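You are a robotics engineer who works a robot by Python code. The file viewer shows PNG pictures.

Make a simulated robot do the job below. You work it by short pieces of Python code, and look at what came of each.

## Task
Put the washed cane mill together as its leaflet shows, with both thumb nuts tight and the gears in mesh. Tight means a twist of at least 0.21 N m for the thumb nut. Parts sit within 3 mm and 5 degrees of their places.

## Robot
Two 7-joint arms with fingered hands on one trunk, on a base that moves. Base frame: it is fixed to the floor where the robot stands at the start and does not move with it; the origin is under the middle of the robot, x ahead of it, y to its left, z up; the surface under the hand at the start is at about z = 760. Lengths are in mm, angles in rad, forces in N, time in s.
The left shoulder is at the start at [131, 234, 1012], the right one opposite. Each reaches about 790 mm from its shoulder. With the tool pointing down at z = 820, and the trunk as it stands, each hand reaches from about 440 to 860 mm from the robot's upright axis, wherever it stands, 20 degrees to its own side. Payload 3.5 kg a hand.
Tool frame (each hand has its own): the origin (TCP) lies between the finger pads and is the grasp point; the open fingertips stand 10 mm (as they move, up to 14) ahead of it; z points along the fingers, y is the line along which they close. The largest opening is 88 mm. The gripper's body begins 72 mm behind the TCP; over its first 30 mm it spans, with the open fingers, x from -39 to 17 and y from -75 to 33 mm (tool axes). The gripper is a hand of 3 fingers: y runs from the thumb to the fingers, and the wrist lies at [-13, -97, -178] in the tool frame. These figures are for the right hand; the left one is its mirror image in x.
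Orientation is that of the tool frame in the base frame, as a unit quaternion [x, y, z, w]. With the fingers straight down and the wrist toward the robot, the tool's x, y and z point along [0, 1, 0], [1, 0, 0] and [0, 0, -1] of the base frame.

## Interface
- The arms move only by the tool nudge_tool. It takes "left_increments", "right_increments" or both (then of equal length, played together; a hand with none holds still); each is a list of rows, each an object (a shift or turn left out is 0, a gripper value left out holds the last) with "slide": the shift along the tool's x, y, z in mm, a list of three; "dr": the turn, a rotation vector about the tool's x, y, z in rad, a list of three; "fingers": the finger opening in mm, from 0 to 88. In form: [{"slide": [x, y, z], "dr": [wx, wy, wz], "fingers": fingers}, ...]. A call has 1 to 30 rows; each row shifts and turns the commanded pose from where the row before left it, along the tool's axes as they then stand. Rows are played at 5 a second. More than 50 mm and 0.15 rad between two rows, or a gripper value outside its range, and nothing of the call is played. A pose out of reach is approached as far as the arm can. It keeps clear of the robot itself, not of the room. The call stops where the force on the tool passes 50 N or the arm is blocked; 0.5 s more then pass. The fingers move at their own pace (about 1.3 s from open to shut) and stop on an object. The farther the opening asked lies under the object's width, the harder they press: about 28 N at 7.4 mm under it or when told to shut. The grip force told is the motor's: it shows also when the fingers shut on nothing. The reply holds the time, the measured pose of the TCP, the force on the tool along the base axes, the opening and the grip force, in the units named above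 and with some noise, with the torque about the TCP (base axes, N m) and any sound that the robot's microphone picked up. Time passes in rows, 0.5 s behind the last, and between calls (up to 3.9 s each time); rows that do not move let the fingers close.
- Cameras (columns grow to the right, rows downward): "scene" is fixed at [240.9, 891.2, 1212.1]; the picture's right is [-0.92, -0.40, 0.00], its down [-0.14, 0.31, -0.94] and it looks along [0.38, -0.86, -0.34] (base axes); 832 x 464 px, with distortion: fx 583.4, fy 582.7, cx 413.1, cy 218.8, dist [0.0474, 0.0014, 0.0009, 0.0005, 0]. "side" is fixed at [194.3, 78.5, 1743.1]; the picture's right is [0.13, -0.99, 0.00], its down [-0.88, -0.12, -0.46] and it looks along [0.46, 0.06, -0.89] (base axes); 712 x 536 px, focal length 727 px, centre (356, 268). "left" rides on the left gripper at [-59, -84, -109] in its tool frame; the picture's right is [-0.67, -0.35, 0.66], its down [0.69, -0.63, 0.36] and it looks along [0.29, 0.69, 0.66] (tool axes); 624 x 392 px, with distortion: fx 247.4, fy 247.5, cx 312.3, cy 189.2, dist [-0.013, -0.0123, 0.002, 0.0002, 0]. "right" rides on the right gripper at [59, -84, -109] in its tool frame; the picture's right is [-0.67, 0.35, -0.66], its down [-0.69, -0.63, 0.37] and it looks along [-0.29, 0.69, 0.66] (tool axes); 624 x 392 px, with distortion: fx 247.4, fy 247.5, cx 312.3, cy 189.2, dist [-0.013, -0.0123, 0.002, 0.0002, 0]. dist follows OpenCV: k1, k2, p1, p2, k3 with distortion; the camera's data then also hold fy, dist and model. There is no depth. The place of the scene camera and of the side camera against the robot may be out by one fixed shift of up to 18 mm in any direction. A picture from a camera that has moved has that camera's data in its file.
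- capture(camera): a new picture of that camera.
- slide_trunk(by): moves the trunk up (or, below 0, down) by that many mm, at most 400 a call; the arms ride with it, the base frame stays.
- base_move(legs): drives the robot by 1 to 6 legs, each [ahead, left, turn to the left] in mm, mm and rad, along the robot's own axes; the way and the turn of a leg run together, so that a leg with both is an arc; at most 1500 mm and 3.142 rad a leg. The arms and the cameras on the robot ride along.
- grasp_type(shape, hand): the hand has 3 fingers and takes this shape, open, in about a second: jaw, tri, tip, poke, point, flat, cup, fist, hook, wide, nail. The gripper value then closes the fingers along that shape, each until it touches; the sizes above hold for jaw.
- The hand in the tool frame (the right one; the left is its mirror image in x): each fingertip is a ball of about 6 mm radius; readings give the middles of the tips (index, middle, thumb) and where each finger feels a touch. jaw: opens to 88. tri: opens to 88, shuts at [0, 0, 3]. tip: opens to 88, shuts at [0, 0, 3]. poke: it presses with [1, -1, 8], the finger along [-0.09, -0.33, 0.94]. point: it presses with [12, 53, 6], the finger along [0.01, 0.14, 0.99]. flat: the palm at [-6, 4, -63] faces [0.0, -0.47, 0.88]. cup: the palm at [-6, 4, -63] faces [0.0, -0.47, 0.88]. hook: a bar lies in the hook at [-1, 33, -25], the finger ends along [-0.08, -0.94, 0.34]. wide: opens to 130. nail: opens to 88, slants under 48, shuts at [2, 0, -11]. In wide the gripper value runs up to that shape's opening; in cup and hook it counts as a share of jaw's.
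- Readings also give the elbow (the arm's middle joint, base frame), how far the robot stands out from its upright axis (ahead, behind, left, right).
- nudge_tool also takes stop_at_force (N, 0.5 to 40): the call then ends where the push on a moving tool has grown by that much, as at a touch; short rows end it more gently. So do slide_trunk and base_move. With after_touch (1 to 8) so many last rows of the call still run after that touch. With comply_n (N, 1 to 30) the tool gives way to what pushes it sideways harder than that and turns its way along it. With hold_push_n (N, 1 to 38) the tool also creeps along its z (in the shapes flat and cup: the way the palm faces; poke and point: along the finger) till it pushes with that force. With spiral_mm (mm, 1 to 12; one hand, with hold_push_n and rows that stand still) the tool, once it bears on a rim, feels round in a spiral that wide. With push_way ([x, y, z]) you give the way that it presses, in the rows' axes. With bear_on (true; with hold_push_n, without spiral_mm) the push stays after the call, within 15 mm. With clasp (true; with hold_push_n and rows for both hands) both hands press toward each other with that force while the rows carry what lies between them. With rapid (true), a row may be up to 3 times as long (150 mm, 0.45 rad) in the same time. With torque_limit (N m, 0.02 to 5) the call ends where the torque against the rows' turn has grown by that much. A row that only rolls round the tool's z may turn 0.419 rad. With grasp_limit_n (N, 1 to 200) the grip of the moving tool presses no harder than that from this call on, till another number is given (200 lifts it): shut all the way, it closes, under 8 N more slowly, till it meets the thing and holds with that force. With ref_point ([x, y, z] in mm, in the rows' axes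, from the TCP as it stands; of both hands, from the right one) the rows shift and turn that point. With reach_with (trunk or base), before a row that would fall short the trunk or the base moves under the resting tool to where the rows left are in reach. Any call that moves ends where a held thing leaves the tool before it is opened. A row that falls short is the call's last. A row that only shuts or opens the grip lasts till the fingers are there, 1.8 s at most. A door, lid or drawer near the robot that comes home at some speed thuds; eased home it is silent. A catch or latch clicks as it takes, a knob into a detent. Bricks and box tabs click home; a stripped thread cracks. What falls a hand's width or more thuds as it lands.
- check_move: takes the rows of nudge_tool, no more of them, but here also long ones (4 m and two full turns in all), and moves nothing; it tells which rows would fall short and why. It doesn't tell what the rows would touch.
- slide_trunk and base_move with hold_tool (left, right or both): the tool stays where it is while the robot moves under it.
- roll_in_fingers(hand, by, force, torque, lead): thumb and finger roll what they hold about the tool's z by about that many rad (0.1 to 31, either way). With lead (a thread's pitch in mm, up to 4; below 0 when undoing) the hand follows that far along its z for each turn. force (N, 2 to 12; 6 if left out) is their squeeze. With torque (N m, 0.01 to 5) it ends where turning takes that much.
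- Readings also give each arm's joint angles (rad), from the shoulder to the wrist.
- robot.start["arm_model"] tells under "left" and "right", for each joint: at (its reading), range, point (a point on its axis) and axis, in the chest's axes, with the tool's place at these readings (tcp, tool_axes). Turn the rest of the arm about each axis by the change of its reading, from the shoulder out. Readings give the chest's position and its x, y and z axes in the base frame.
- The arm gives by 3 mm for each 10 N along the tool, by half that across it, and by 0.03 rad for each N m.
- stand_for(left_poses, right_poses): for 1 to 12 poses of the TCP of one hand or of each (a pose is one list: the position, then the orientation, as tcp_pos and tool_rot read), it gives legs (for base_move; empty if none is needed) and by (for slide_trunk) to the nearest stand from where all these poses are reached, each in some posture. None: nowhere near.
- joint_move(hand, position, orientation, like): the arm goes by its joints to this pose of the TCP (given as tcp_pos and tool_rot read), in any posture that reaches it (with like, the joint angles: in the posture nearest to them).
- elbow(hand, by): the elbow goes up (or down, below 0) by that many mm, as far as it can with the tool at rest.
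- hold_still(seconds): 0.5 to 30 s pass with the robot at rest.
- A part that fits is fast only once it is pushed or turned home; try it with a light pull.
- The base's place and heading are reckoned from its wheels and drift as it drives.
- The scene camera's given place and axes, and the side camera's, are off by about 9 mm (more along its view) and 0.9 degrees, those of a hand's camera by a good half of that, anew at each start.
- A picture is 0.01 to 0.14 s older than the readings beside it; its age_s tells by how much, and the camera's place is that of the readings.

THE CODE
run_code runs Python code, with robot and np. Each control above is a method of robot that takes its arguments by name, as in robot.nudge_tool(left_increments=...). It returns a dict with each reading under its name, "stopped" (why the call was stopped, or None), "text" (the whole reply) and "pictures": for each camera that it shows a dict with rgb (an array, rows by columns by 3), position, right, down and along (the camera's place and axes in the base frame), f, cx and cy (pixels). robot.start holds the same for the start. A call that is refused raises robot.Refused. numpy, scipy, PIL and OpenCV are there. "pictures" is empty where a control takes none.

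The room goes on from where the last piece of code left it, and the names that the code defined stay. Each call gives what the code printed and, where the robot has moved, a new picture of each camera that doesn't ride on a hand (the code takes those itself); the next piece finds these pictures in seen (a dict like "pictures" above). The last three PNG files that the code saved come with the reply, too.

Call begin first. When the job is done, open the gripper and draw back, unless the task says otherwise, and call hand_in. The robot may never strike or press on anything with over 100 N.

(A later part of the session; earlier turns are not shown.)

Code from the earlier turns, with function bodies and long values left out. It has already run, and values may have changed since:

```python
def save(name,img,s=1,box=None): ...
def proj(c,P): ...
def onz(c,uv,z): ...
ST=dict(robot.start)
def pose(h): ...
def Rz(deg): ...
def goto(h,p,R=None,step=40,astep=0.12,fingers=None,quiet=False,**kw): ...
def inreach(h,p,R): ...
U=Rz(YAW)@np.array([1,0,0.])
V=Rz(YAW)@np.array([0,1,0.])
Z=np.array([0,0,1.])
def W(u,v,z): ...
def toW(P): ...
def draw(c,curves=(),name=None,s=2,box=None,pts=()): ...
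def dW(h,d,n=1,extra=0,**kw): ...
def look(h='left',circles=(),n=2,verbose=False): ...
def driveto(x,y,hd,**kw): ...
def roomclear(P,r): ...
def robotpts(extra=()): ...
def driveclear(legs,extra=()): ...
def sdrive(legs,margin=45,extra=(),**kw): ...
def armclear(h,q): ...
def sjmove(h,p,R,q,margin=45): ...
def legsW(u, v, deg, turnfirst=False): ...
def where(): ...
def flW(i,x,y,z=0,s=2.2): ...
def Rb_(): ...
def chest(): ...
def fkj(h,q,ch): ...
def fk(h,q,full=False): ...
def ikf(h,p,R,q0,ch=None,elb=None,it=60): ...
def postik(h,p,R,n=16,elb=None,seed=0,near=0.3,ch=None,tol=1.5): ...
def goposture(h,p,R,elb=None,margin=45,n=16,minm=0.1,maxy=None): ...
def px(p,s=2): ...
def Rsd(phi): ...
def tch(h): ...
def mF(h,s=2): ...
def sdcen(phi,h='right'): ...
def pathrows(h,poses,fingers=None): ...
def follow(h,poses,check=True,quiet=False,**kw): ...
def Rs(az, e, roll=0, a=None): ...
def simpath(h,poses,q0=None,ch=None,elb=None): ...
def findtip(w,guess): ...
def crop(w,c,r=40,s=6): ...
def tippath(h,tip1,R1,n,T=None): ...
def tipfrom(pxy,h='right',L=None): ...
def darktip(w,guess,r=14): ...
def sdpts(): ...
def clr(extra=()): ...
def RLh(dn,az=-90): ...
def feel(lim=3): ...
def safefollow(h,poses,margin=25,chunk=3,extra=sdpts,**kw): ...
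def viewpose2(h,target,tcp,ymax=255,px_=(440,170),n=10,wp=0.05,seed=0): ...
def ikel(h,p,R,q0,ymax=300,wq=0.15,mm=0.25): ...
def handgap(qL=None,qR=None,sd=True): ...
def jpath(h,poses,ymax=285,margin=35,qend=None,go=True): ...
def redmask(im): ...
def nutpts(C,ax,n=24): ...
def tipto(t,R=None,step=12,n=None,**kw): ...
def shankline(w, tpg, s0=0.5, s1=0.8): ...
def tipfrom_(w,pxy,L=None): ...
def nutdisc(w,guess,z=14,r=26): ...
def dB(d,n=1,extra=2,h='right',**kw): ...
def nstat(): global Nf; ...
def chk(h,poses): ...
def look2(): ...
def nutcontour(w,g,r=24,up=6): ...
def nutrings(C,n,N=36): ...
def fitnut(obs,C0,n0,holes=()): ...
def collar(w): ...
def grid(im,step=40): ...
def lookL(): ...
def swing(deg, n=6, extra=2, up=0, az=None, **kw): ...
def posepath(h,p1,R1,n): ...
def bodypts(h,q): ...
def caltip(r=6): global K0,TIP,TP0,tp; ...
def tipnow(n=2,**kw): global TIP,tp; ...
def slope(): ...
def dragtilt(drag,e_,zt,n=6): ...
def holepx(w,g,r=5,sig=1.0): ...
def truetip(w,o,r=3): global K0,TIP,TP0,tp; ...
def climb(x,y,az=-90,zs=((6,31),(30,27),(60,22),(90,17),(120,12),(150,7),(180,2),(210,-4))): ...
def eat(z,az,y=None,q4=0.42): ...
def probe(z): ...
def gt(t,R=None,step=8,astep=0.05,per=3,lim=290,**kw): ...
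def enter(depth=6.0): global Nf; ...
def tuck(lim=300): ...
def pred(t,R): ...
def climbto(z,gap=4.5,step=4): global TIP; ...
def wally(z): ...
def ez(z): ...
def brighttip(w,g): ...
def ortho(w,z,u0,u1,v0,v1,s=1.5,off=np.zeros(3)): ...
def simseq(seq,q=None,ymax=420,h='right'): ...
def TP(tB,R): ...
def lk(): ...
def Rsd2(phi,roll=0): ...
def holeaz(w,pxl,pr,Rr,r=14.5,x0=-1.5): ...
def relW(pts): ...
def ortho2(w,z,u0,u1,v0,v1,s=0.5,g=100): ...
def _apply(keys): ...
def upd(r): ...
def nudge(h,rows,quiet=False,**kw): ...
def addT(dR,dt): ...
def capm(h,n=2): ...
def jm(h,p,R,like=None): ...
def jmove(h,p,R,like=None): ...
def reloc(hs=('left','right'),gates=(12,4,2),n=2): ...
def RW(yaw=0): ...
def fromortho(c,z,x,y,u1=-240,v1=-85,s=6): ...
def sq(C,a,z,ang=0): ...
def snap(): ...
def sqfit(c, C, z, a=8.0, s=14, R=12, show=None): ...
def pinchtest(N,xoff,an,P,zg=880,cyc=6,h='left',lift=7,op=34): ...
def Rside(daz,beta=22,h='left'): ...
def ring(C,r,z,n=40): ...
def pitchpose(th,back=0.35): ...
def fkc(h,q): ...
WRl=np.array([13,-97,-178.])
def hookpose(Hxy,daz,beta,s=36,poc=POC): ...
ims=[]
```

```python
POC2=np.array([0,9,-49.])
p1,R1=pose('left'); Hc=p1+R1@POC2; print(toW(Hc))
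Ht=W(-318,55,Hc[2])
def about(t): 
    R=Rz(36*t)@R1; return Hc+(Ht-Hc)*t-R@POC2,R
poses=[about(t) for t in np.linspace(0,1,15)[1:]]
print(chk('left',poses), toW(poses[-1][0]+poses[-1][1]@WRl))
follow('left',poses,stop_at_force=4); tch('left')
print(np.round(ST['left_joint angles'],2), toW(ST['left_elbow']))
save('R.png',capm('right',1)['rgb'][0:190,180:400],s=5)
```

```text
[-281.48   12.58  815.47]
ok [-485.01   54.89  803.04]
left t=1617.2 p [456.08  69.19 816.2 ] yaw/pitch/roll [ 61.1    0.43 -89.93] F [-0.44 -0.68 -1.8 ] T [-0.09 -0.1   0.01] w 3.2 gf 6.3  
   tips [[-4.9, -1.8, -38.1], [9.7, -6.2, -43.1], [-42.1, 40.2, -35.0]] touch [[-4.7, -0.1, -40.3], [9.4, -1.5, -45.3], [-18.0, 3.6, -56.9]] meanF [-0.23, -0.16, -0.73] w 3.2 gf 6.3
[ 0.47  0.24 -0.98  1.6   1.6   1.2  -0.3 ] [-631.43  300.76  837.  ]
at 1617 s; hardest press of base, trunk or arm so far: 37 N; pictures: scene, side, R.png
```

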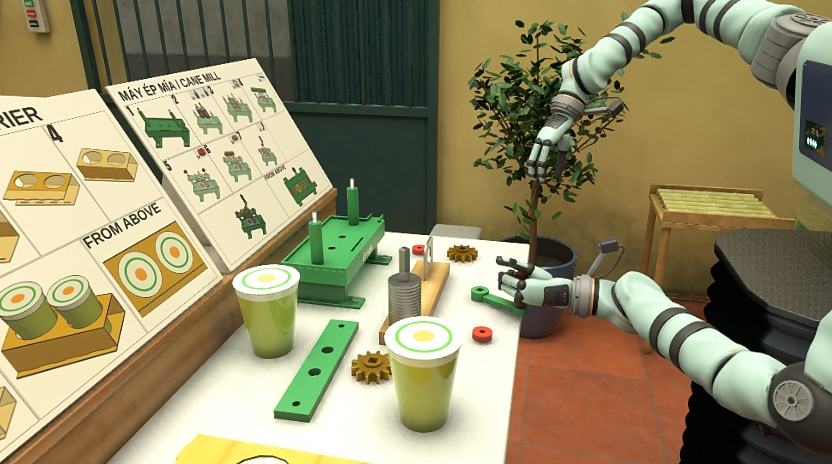

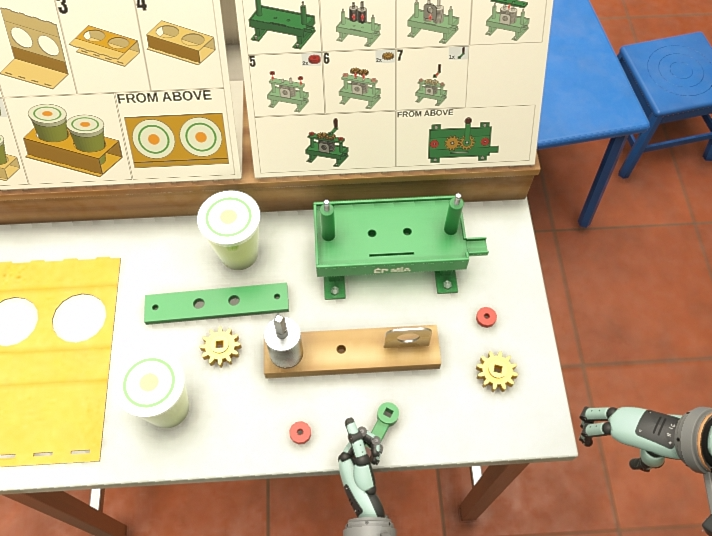

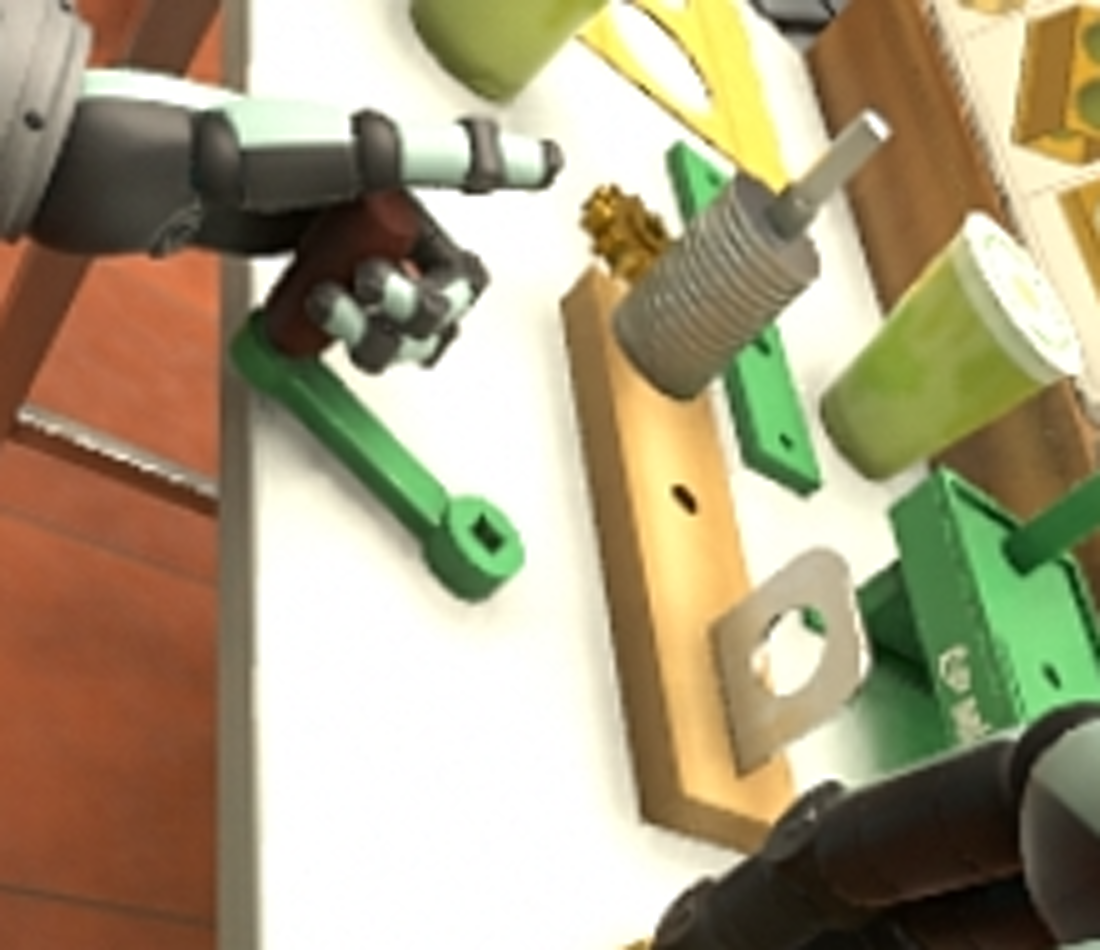

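```python
dW('left',[0,0,-7],n=5,extra=3,stop_at_force=2.5); tch('left')
nudge('left',[{'fingers':30},{},{},{'fingers':48},{},{}],quiet=True); tch('left')
cr=look('right',verbose=True)
save('R.png',cr['rgb'][0:190,180:400],s=5)
```

```text
left t=1619.0 p [454.17  68.99 810.7 ] yaw/pitch/roll [ 61.02   0.39 -89.76] F [0.55 0.97 0.  ] T [-0.01 -0.09 -0.01] w 3.2 gf 6.6 STOP: stopped in row 6 (left hand): the force on the tool changed by as much as was asked; the commanded pose now lies on the row's line, as far along as the tool got
   tips [[-4.9, -1.8, -38.1], [8.9, -6.1, -43.2], [-42.1, 40.2, -35.0]] touch [[-3.9, -0.6, -41.1], [8.8, -2.2, -44.9], [-17.5, 1.9, -57.9]] meanF [-0.23, -0.16, -0.73] w 3.2 gf 6.6
   tips [[-5.6, 11.0, -26.8], [7.6, 12.3, -22.2], [-40.8, 39.7, -35.4]] touch None meanF [-0.11, 0.05, -0.11] w 21.7 gf 0.0
loc 603 n 71 med 0.37 dpos [ 0.82  2.21 -0.13] drot [0.04 0.04 0.12]
at 1621 s; hardest press of base, trunk or arm so far: 37 N; pictures: scene, side, R.png
```

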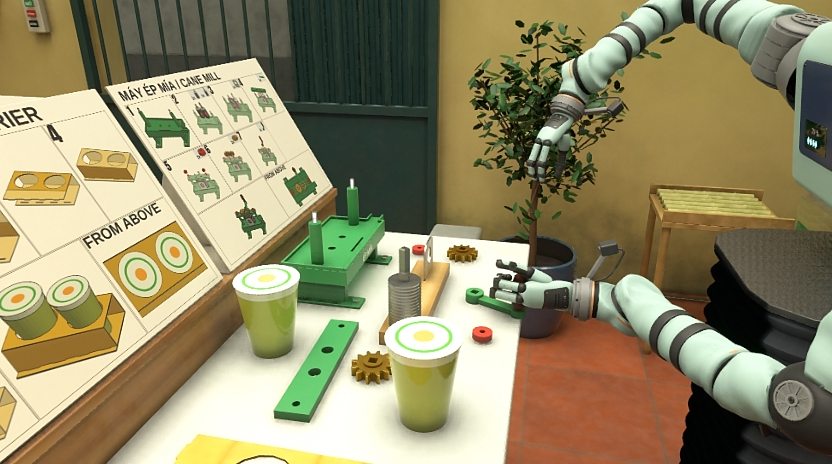

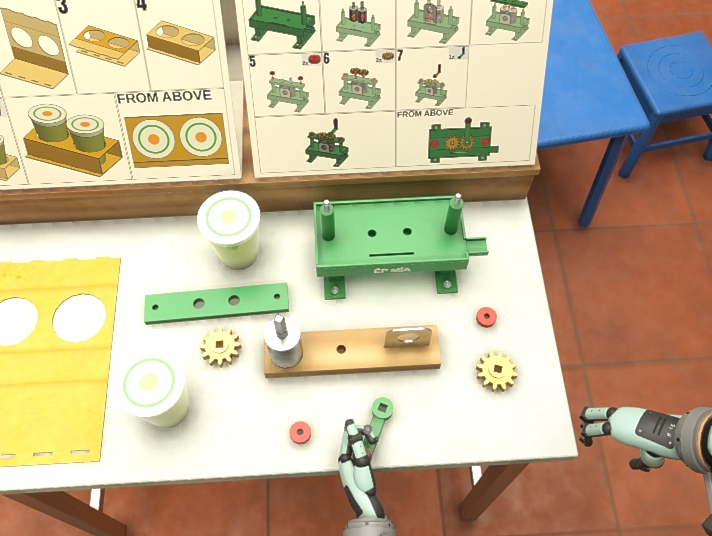

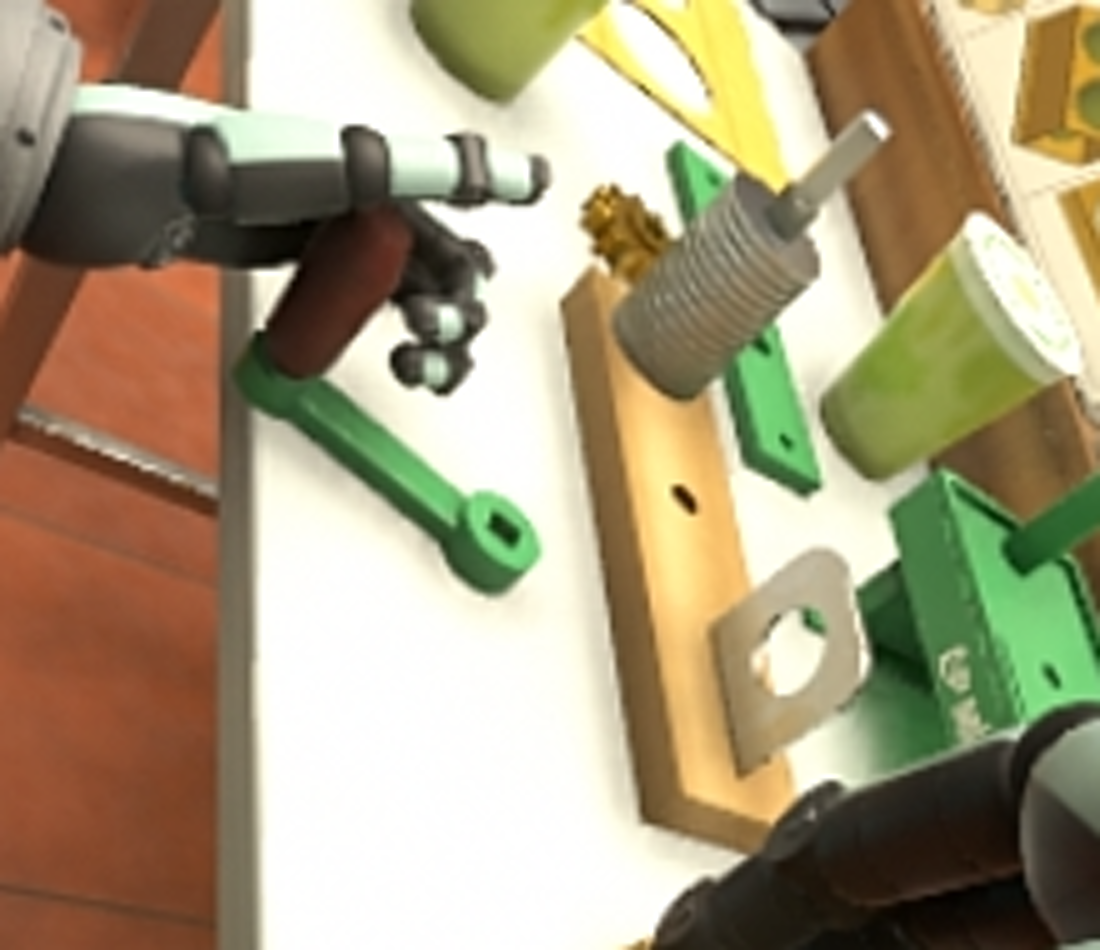

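```python
hub=onz(cr,(503/5+180-.4,528/5-.4),775); print(toW(hub))
dW('left',[-18,5,3],n=6,extra=2,stop_at_force=3); tch('left')
cr=look('right'); save('R.png',cr['rgb'][0:190,180:400],s=5)
```

```text
[-245.77   25.97  775.  ]
left t=1622.7 p [436.74  69.   814.4 ] yaw/pitch/roll [ 60.94   0.31 -89.74] F [ 0.2   0.09 -0.1 ] T [ 0.02 -0.01 -0.03] w 21.7 gf 0.1  
   tips [[-6.4, 11.0, -26.6], [7.6, 12.3, -22.2], [-40.8, 39.7, -35.4]] touch [[-4.9, 12.0, -30.6], None, None] meanF [0.1, -0.55, 0.03] w 21.7 gf 0.1
at 1623 s; hardest press of base, trunk or arm so far: 37 N; pictures: scene, side, R.png
```

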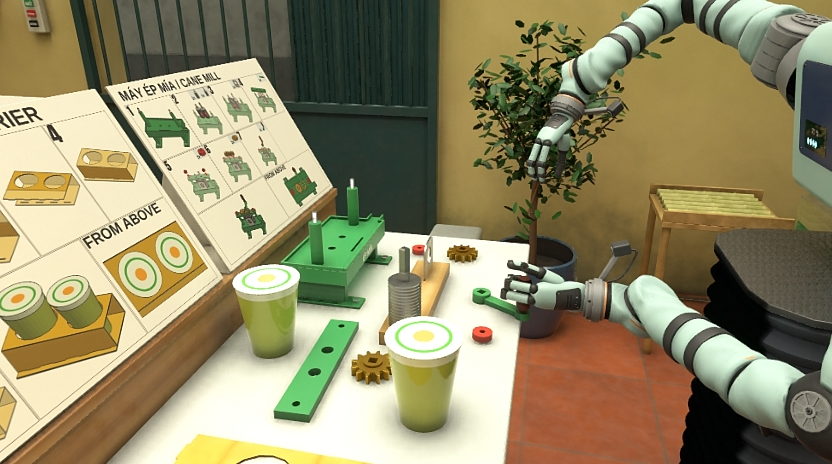

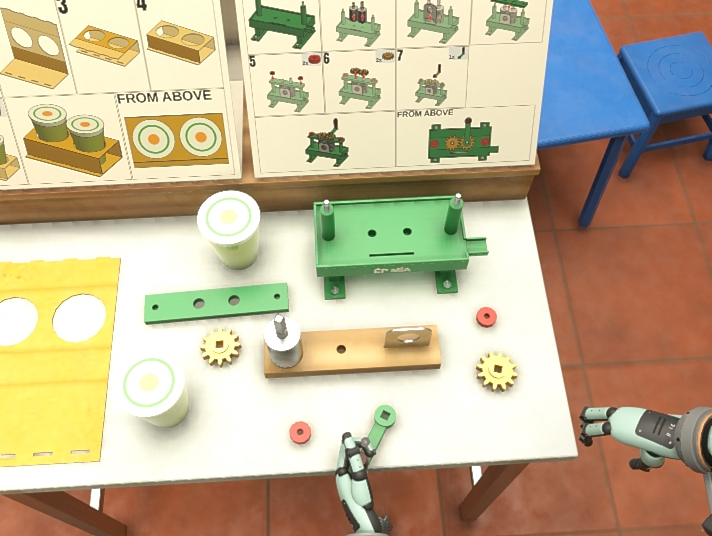

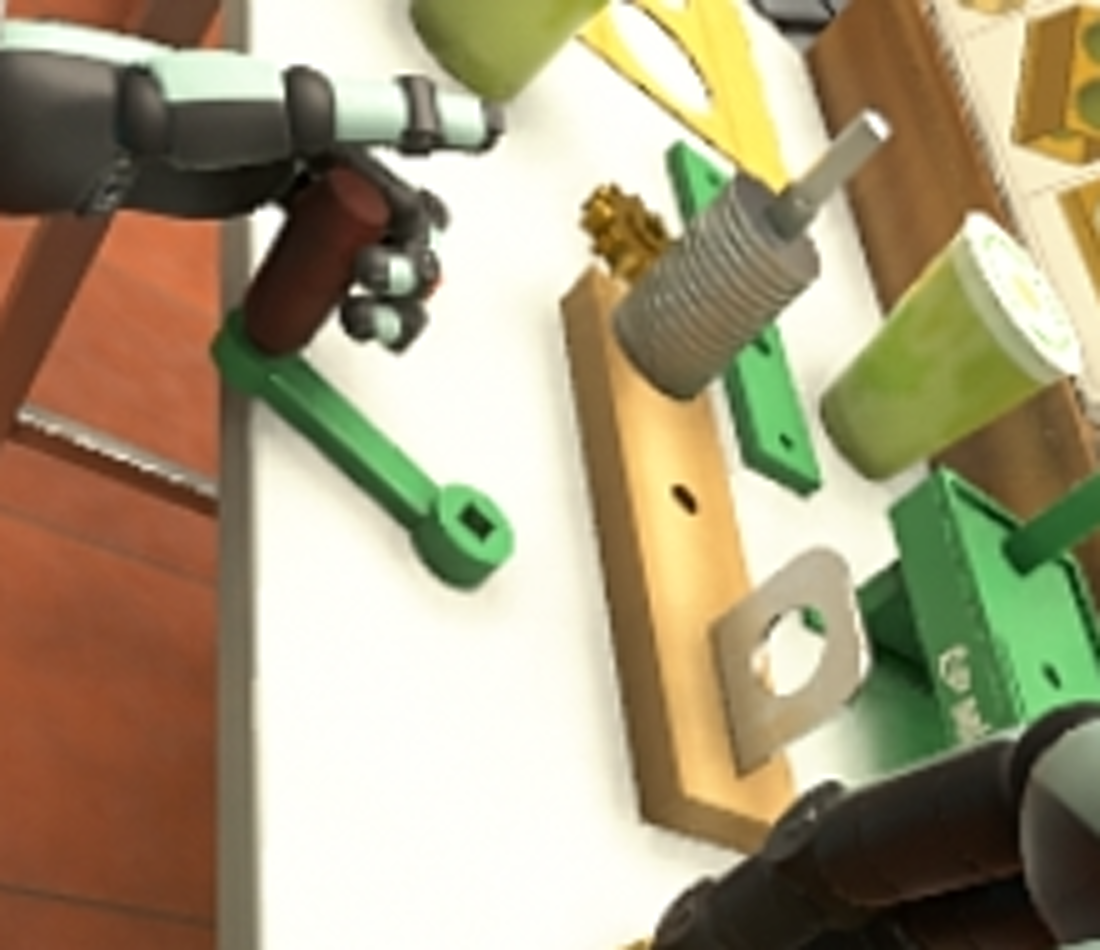

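```python
dW('left',[-11,1,0],n=6,extra=2,stop_at_force=3); tch('left')
dW('left',[3,0,0],n=1,extra=1,quiet=True)
nudge('left',[{'fingers':88},{},{},{}],quiet=True); tch('left')
dW('left',[0,0,62],n=10,extra=1,stop_at_force=2); tch('left')
cr=look('right'); save('R.png',cr['rgb'][0:190,180:400],s=5)
```

```text
left t=1624.5 p [427.24  69.09 814.2 ] yaw/pitch/roll [ 60.94   0.31 -89.74] F [ 0.43  0.58 -0.1 ] T [-0.   -0.01  0.01] w 21.8 gf 0.0  
   tips [[-6.4, 11.0, -26.6], [7.6, 12.3, -22.2], [-40.8, 39.7, -35.4]] touch [[-5.2, 13.7, -30.1], None, None] meanF [0.3, -0.37, 0.14] w 21.8 gf 0.0
   tips [[-6.9, 28.1, -14.0], [8.3, 30.6, -9.6], [-40.8, 39.7, -35.4]] touch None meanF [0.14, -0.01, -0.04] w 39.9 gf 0.1
left t=1629.6 p [429.1   68.29 876.  ] yaw/pitch/roll [ 60.94   0.47 -89.78] F [-0.43 -0.48  0.4 ] T [ 0.01 -0.02  0.02] w 39.9 gf 0.0  
   tips [[-6.9, 28.1, -14.0], [8.3, 30.6, -9.6], [-40.8, 39.7, -35.4]] touch None meanF [0.14, -0.01, -0.04] w 39.9 gf 0.0
at 1630 s; hardest press of base, trunk or arm so far: 37 N; pictures: scene, side, R.png
```

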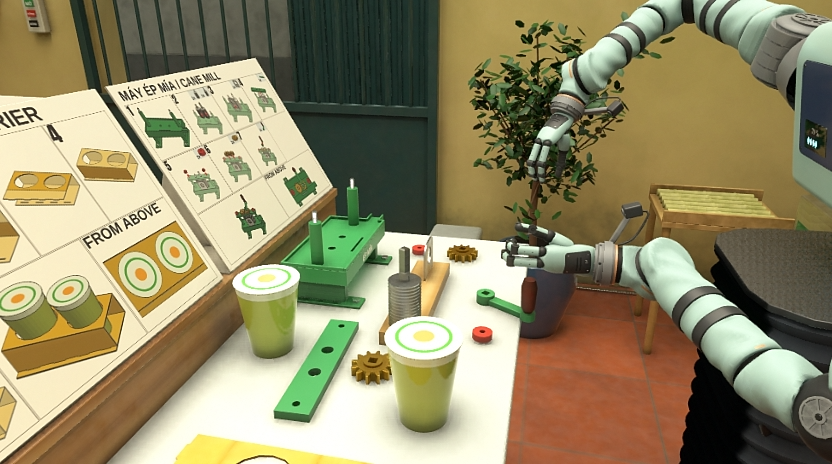

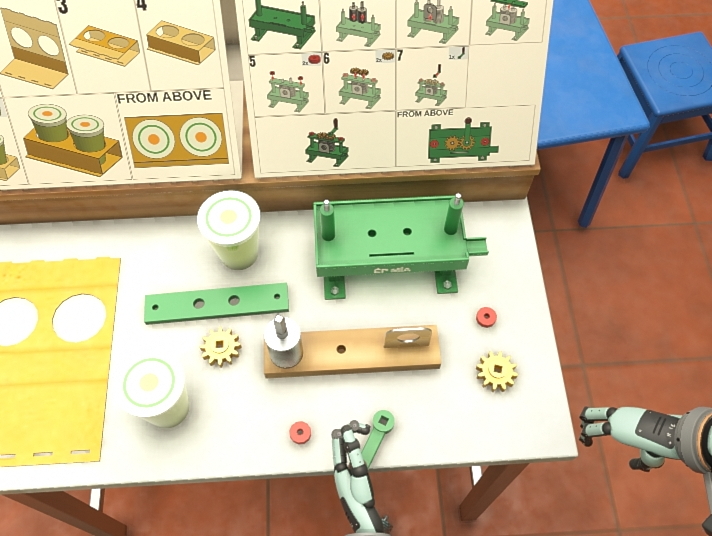

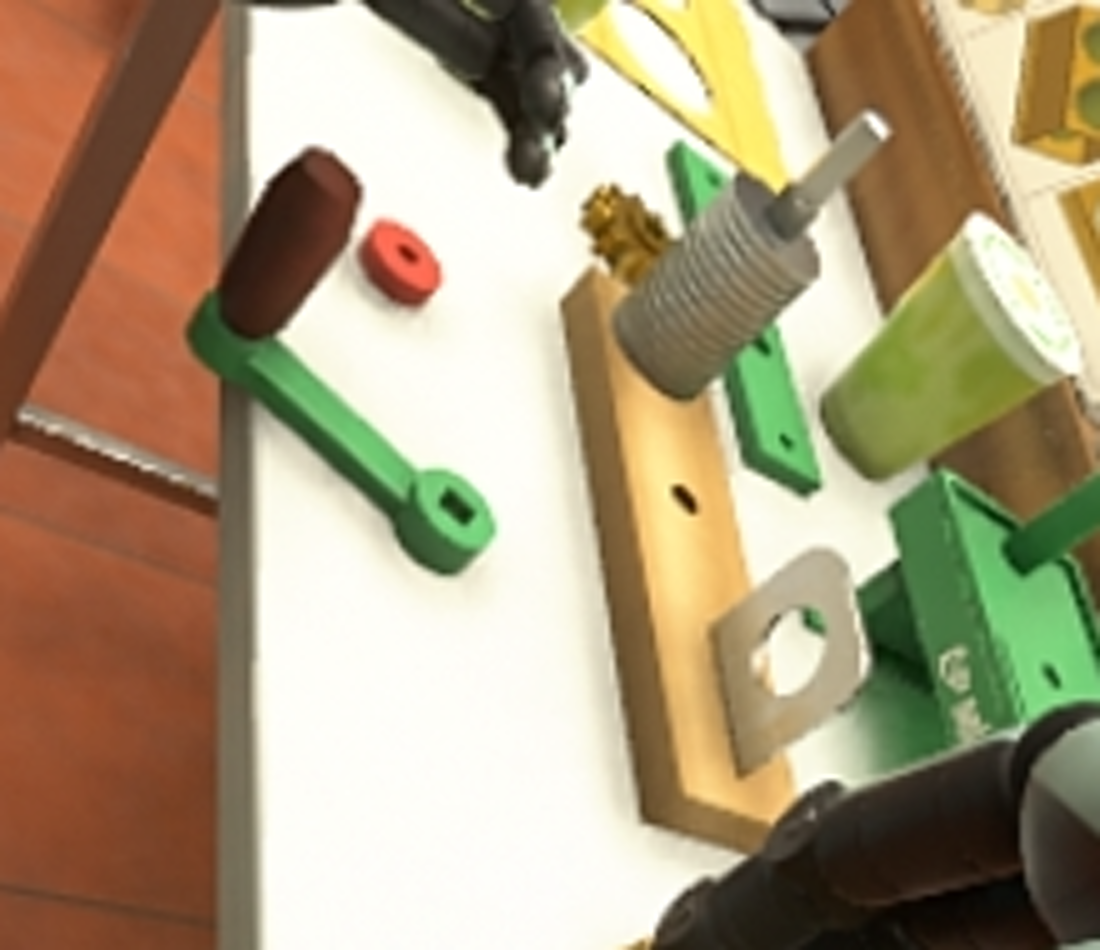

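```python
hub=onz(cr,(457/5+180-.4,504/5-.4),775); H3=onz(cr,(327/5+180-.4,173/5-.4),826.9); print(toW(hub),toW(H3),np.linalg.norm((hub-H3)[:2]))
dd=toW(hub)-toW(H3); DAZ=np.degrees(np.arctan2(dd[1],dd[0])); print(DAZ)
d=np.cos(np.radians(DAZ))*U+np.sin(np.radians(DAZ))*V
RL=np.c_[np.cross(Z,d),Z,d]
pL=np.r_[H3[:2],794]
for back in (0,40,70):
    sol=postik('left',pL-back*d,RL)
    print(back,[(round(float(s[0]),2),np.round(s[1],2).tolist(),np.round(toW(s[3]))) for s in sol[:3]], inreach('left',pL-back*d,RL))
```

```text
[-263.17   27.34  775.  ] [-334.69   64.3   826.9 ] 80.5093128368638
-27.33027113575203
0 [(-1.25, [0.43, 0.39, -1.03, 1.3, 0.44, 1.38, -0.83], array([-646.,  346.,  845.])), (-1.12, [0.17, 0.1, -0.48, 1.28, -0.23, 1.15, -0.32], array([-719.,  275.,  818.])), (0.27, [1.12, 0.36, -2.18, 1.3, -0.27, -2.51, -2.74], array([-490.,  303.,  945.]))] True
40 [(-1.25, [0.33, 0.46, -1.03, 1.42, 0.41, 1.39, -0.85], array([-676.,  369.,  844.])), (-1.12, [0.04, 0.13, -0.47, 1.41, -0.27, 1.15, -0.28], array([-758.,  288.,  818.])), (0.42, [1.06, 0.44, -2.16, 1.42, -0.35, -2.57, -2.79], array([-502.,  330.,  939.]))] True
70 [(-1.24, [0.26, 0.51, -1.02, 1.5, 0.37, 1.4, -0.86], array([-699.,  384.,  846.])), (-1.13, [-0.04, 0.17, -0.48, 1.48, -0.29, 1.17, -0.28], array([-784.,  299.,  822.])), (0.53, [1.02, 0.5, -2.15, 1.5, -0.42, -2.6, -2.82], array([-513.,  349.,  934.]))] True
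at 1630 s; hardest press of base, trunk or arm so far: 37 N; pictures: scene, side
```

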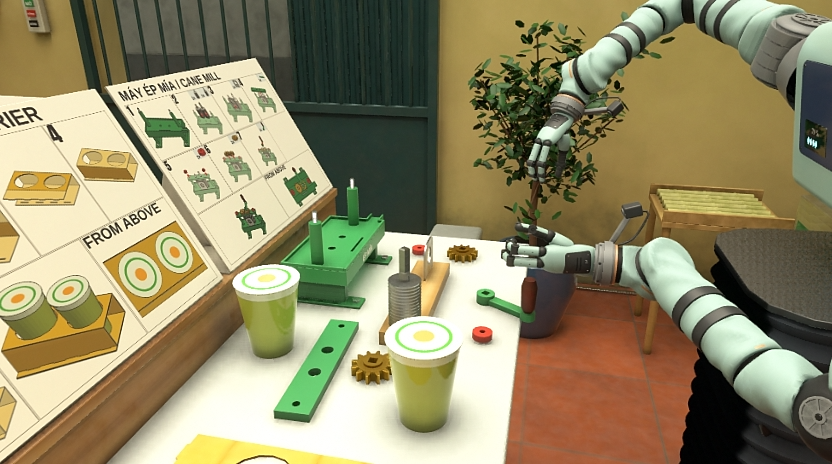

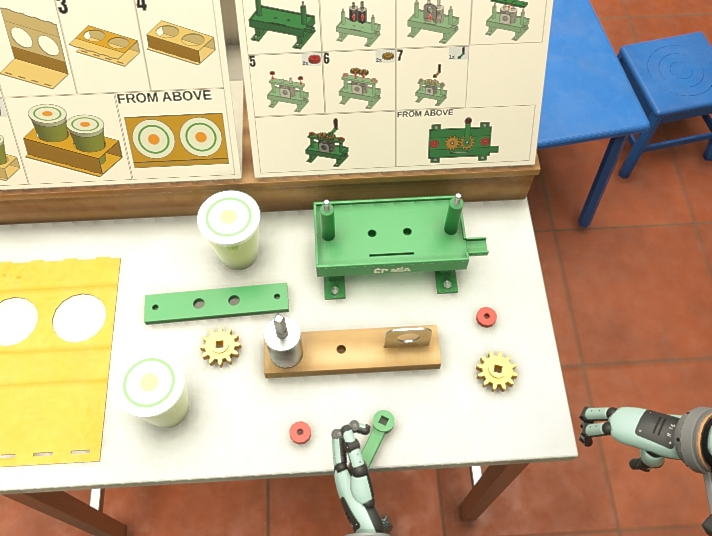

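```python
p1,R1=pose('left')
pb=pL-70*d
goto('left',np.r_[pb[:2],876],R1,quiet=True); print(ST['stopped'])
poses=posepath('left',pb+20*Z,RL,16)
print(chk('left',poses))
follow('left',poses); print(np.round(ST['left_joint angles'],2), toW(ST['left_elbow']), armclear('left',np.array(ST['left_joint angles'])))
if not ST['stopped']:
    upd(robot.grasp_type(shape='tip',hand='left')); tch('left')
    for g in (66,88):
        nudge('left',[{'fingers':g},{},{}],quiet=True); tch('left')
c=look('left',verbose=True); save('L.png',c['rgb'],s=2)
save('R.png',capm('right')['rgb'][0:220,100:400],s=4)
```

```text
None
ok
left t=1634.3 p [332.07 125.83 816.6 ] yaw/pitch/roll [ 151.74  -89.64 -168.4 ] F [-0.5  -0.07  0.3 ] T [0.02 0.02 0.01] w 39.9 gf 0.0  
[ 0.22  0.53 -0.98  1.6   0.39  1.32 -0.87] [-707.75  388.94  847.4 ] (np.float64(62.85552777101847), 'table')
   tips [[-1.8, 50.4, 2.4], [8.5, -2.3, -35.8], [-5.1, -45.3, 3.7]] touch None meanF [0.14, -0.01, -0.04] w 79.0 gf 0.0
   tips [[0.3, 38.3, 2.7], [7.1, -3.0, -40.3], [-0.5, -37.6, 3.0]] touch None meanF [0.0, -0.3, -0.23] w 66.6 gf 0.0
   tips [[-0.2, 49.1, 2.6], [7.1, -3.0, -40.3], [-0.7, -49.5, 0.5]] touch None meanF [-0.01, 0.04, 0.08] w 82.2 gf 0.1
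loc 606 n 1 med 0.07 dpos [-0.07  0.1   0.15] drot [ 0.04 -0.07  0.02]
at 1642 s; hardest press of base, trunk or arm so far: 37 N; pictures: scene, side, L.png, R.png
```

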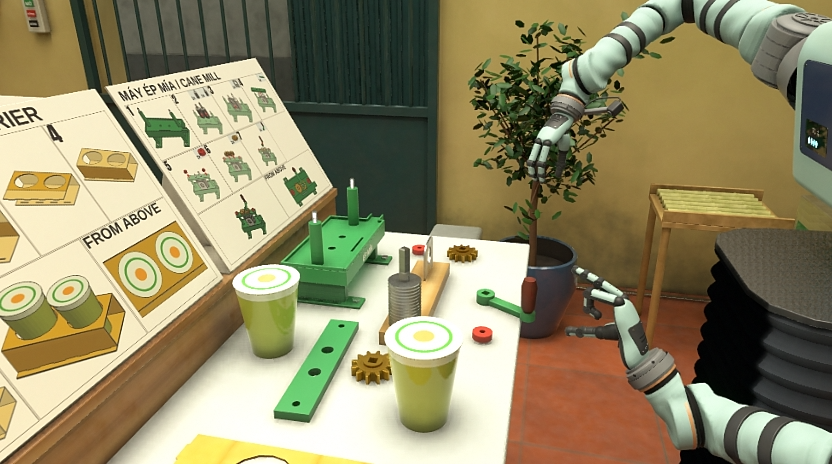

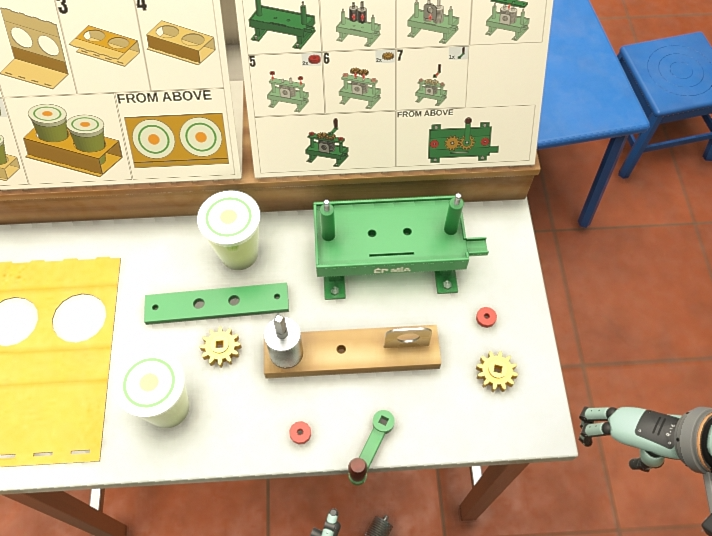

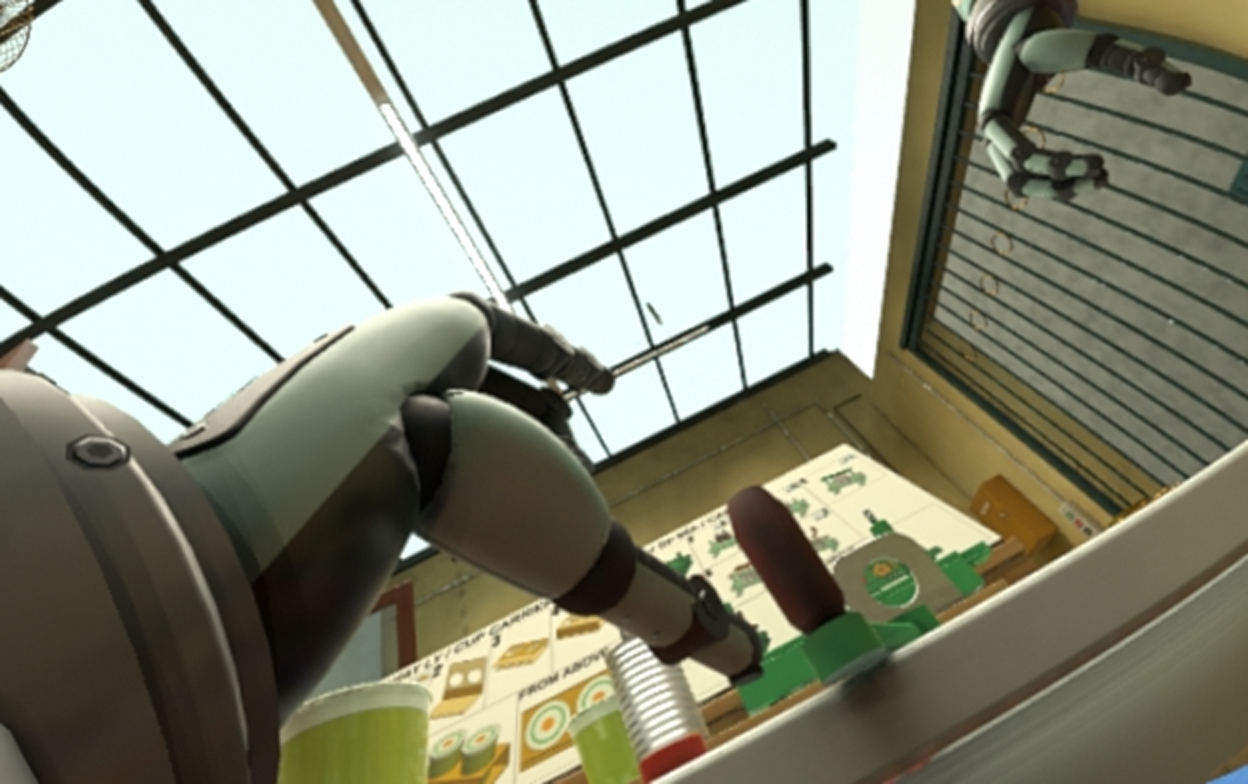

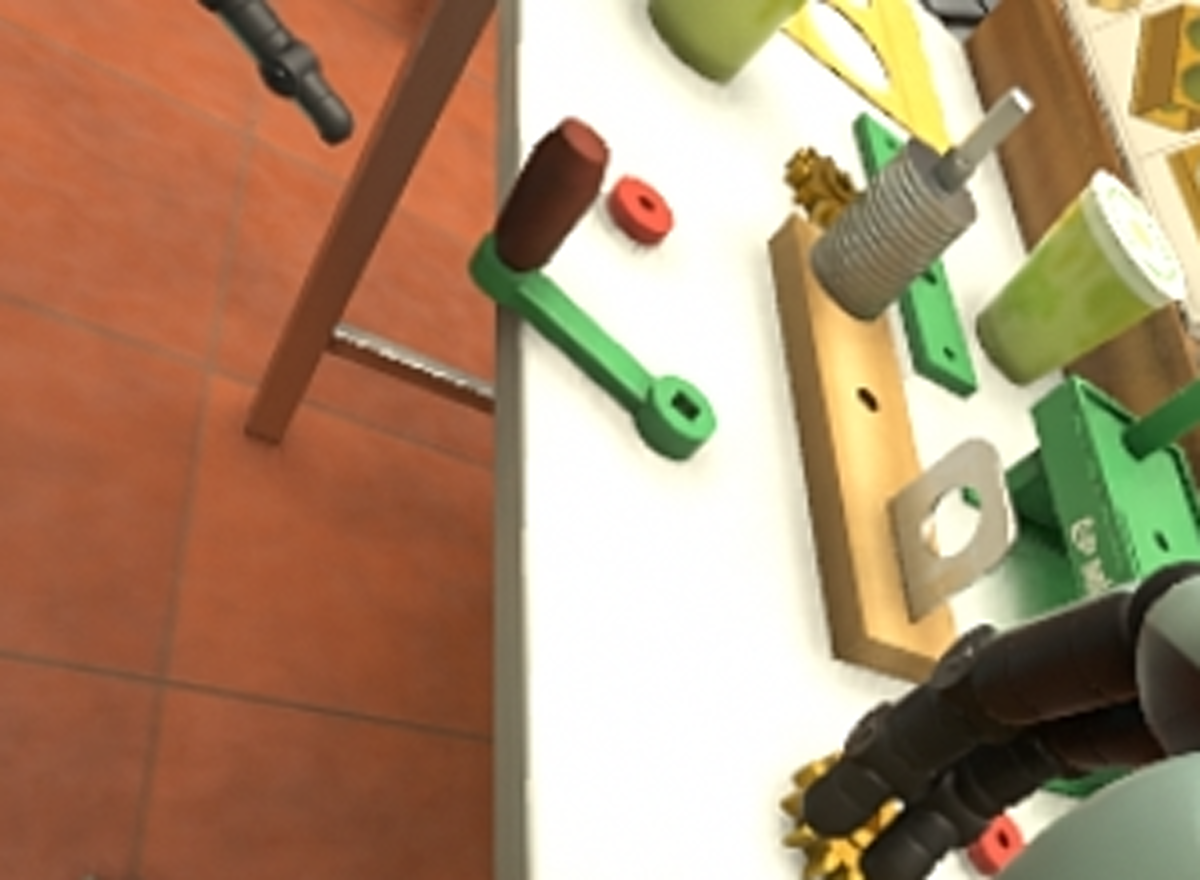

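```python
goto('left',pL-27*d,RL,step=10,stop_at_force=3); tch('left')
def crankcurves(o,dv,sv):
    av=np.cross(sv,dv); t=np.linspace(0,2*np.pi,60)
    rg=lambda c,r,s:o+c*dv+s*sv+r*(np.outer(np.cos(t),dv)+np.outer(np.sin(t),av))
    h=5.8; sqr=lambda s:np.vstack([o+80.2*dv+s*sv+np.outer(np.linspace(a0,a1,12),dv)+np.outer(np.linspace(b0,b1,12),av) for a0,a1,b0,b1 in [(-h,h,-h,-h),(h,h,-h,h),(h,-h,h,h),(-h,-h,h,-h)]])
    return [np.vstack([rg(0,12,0),rg(0,12,11)]),np.vstack([rg(0,11,22),rg(0,11.5,53),rg(0,8.5,65.9)]),np.vstack([rg(80.2,15,0),rg(80.2,15,14)]),sqr(14)]
o=np.r_[H3[:2],761]
c=look('left'); uv=proj(c,np.array([o+33*Z]))[0]; print(uv)
draw(c,crankcurves(o,d,Z),'L.png',s=6,box=(int(uv[0])-90,int(uv[1])-80,int(uv[0])+90,int(uv[1])+90))
cr=look('right'); uv=proj(cr,np.array([o+33*Z]))[0]
draw(cr,crankcurves(o,d,Z),'R.png',s=8,box=(int(uv[0])-60,max(0,int(uv[1])-60),int(uv[0])+70,int(uv[1])+75))
```

```text
left t=1644.5 p [370.28 115.53 794.1 ] yaw/pitch/roll [-111.39  -89.71   94.22] F [-0.02 -0.4   0.5 ] T [-0.01 -0.01 -0.03] w 82.2 gf 0.0  
   tips [[-0.2, 49.1, 2.6], [7.1, -3.0, -40.3], [-0.7, -49.5, 0.5]] touch None meanF [-0.01, 0.04, 0.08] w 82.2 gf 0.0
[349.22 247.62]
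at 1645 s; hardest press of base, trunk or arm so far: 37 N; pictures: scene, side, L.png, R.png
```

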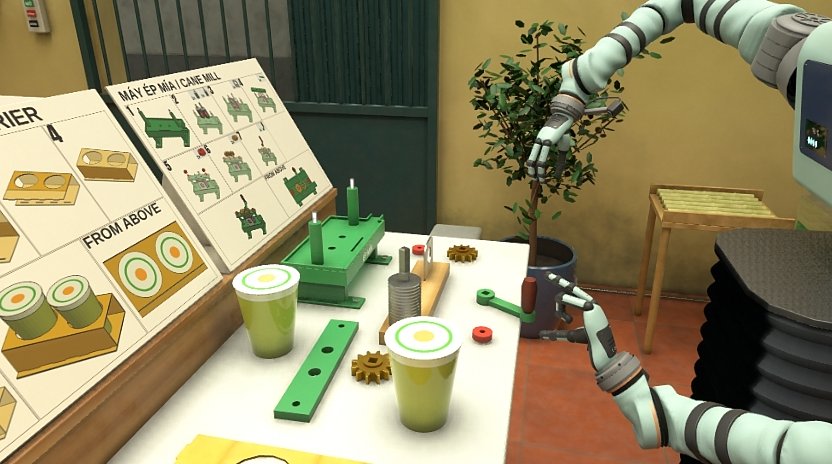

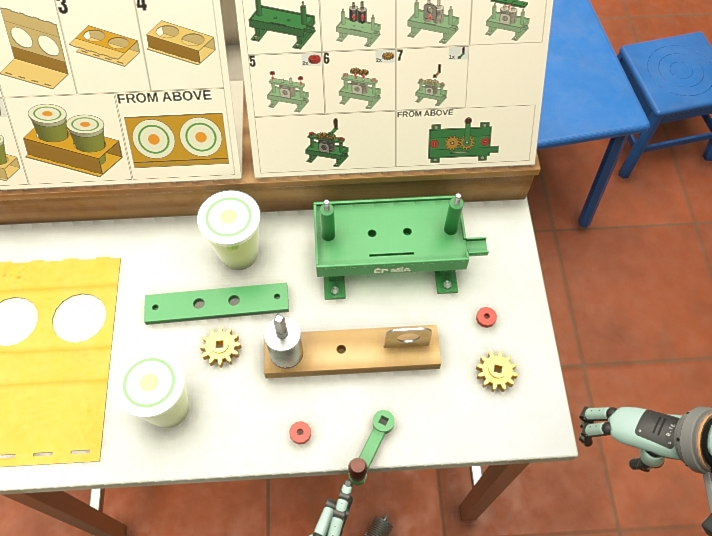

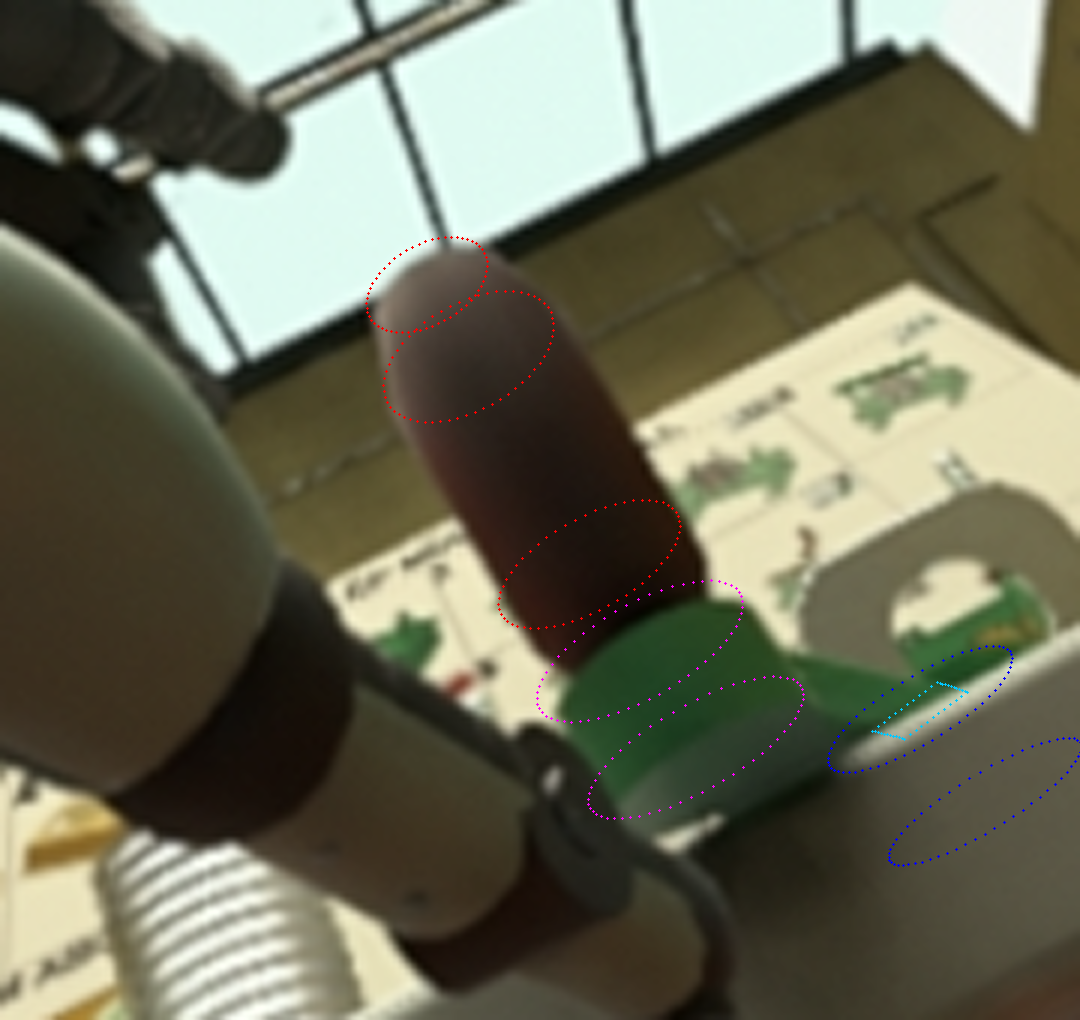

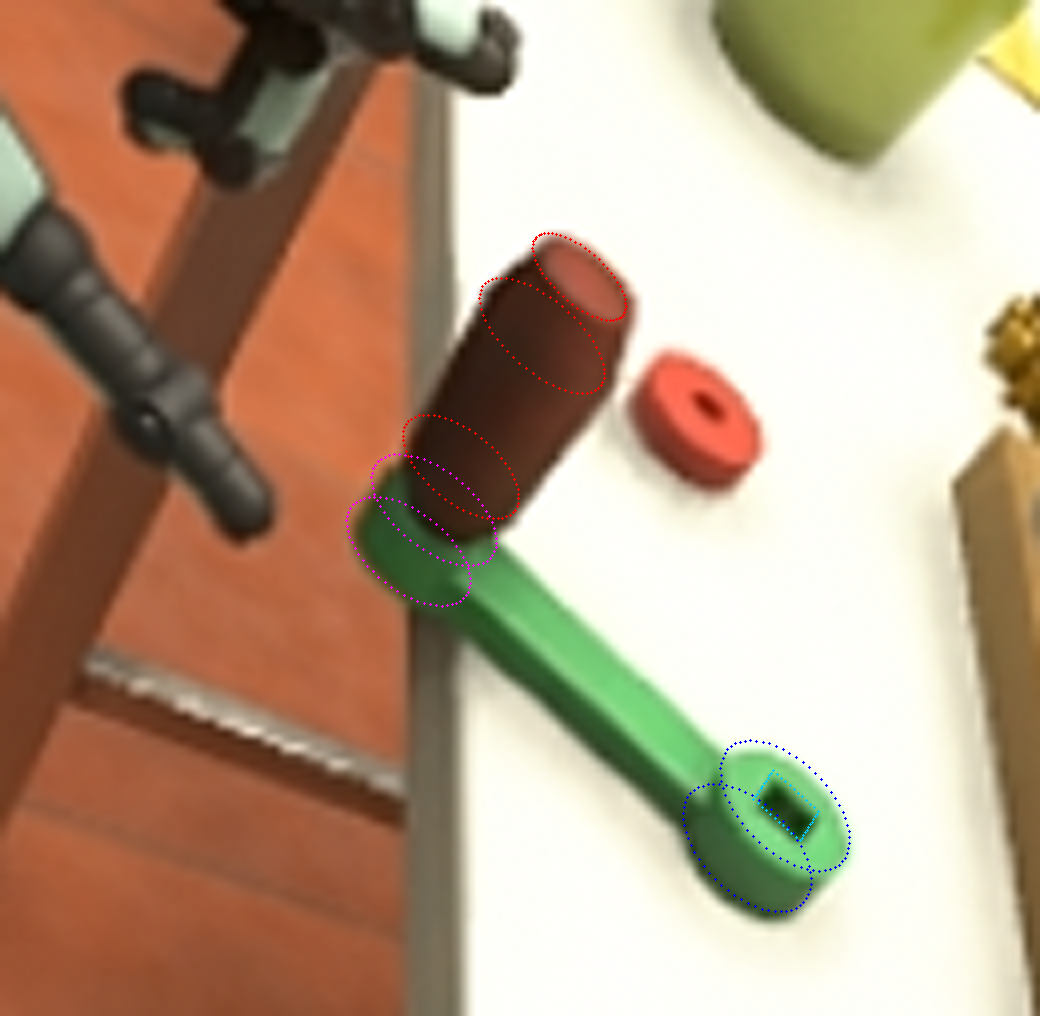

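```python
p,R=pose('left'); tips=np.array(ST['left_fingertips'])
T3=(R@tips.T).T+p
uv0=proj(cr,np.array([o+33*Z]))[0]; x0,y0=int(uv0[0])-60,max(0,int(uv0[1])-60)
print((proj(cr,T3)-[x0,y0]+0.5)*8)
print('vis',toW(c['tv'][0]),'read',toW(p))
for ax,n in ((R[:,0],'x'),(R[:,1],'y'),(R[:,2],'z')): print(n,(proj(cr,T3[2:]+ax)-proj(cr,T3[2:]))*8, (proj(c,np.array([o+ax]))-proj(c,np.array([o])))*6)
```

```text
[[491.46  62.82]
 [156.81 105.15]
 [242.11 499.87]]
vis [-360.7    77.83  793.89] read [-360.44   77.85  794.1 ]
x [[ 2.72 -2.11]] [[-7.47  5.77]]
y [[ 1.98 -3.79]] [[-5.28 -9.19]]
z [[4.69 4.  ]] [[4.92 0.89]]
at 1645 s; hardest press of base, trunk or arm so far: 37 N; pictures: none, as the robot has not moved
```

```python
nudge('left',[{'slide':[0,-2.5,0]}]+[{'slide':[0,0,25/8]}]*8+[{}]*2,stop_at_force=2); tch('left')
ims=[capm('right')['rgb'][10:150,190:330]]
if not ST['stopped']:
    nudge('left',[{'fingers':73},{},{}],quiet=True,grasp_limit_n=8); tch('left')
    ims.append(capm('right')['rgb'][10:150,190:330])
c=capm('left'); save('L.png',c['rgb'],s=4,box=(230,140,460,360))
save('R.png',np.hstack(ims),s=7)
```

```text
left t=1646.9 p [395.32 106.11 791.  ] yaw/pitch/roll [-100.11  -89.77   82.87] F [0.51 0.17 1.  ] T [ 0.    0.01 -0.03] w 82.2 gf 0.1  
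   tips [[-0.2, 49.1, 2.6], [7.1, -3.0, -40.3], [-0.7, -49.5, 0.5]] touch None meanF [0.06, -0.03, 0.21] w 82.2 gf 0.1
   tips [[0.9, 41.9, 3.9], [7.7, -3.0, -38.7], [-0.4, -43.1, 2.9]] touch None meanF [0.04, 0.1, 0.49] w 71.7 gf 0.2
at 1648 s; hardest press of base, trunk or arm so far: 37 N; pictures: scene, side, L.png, R.png
```

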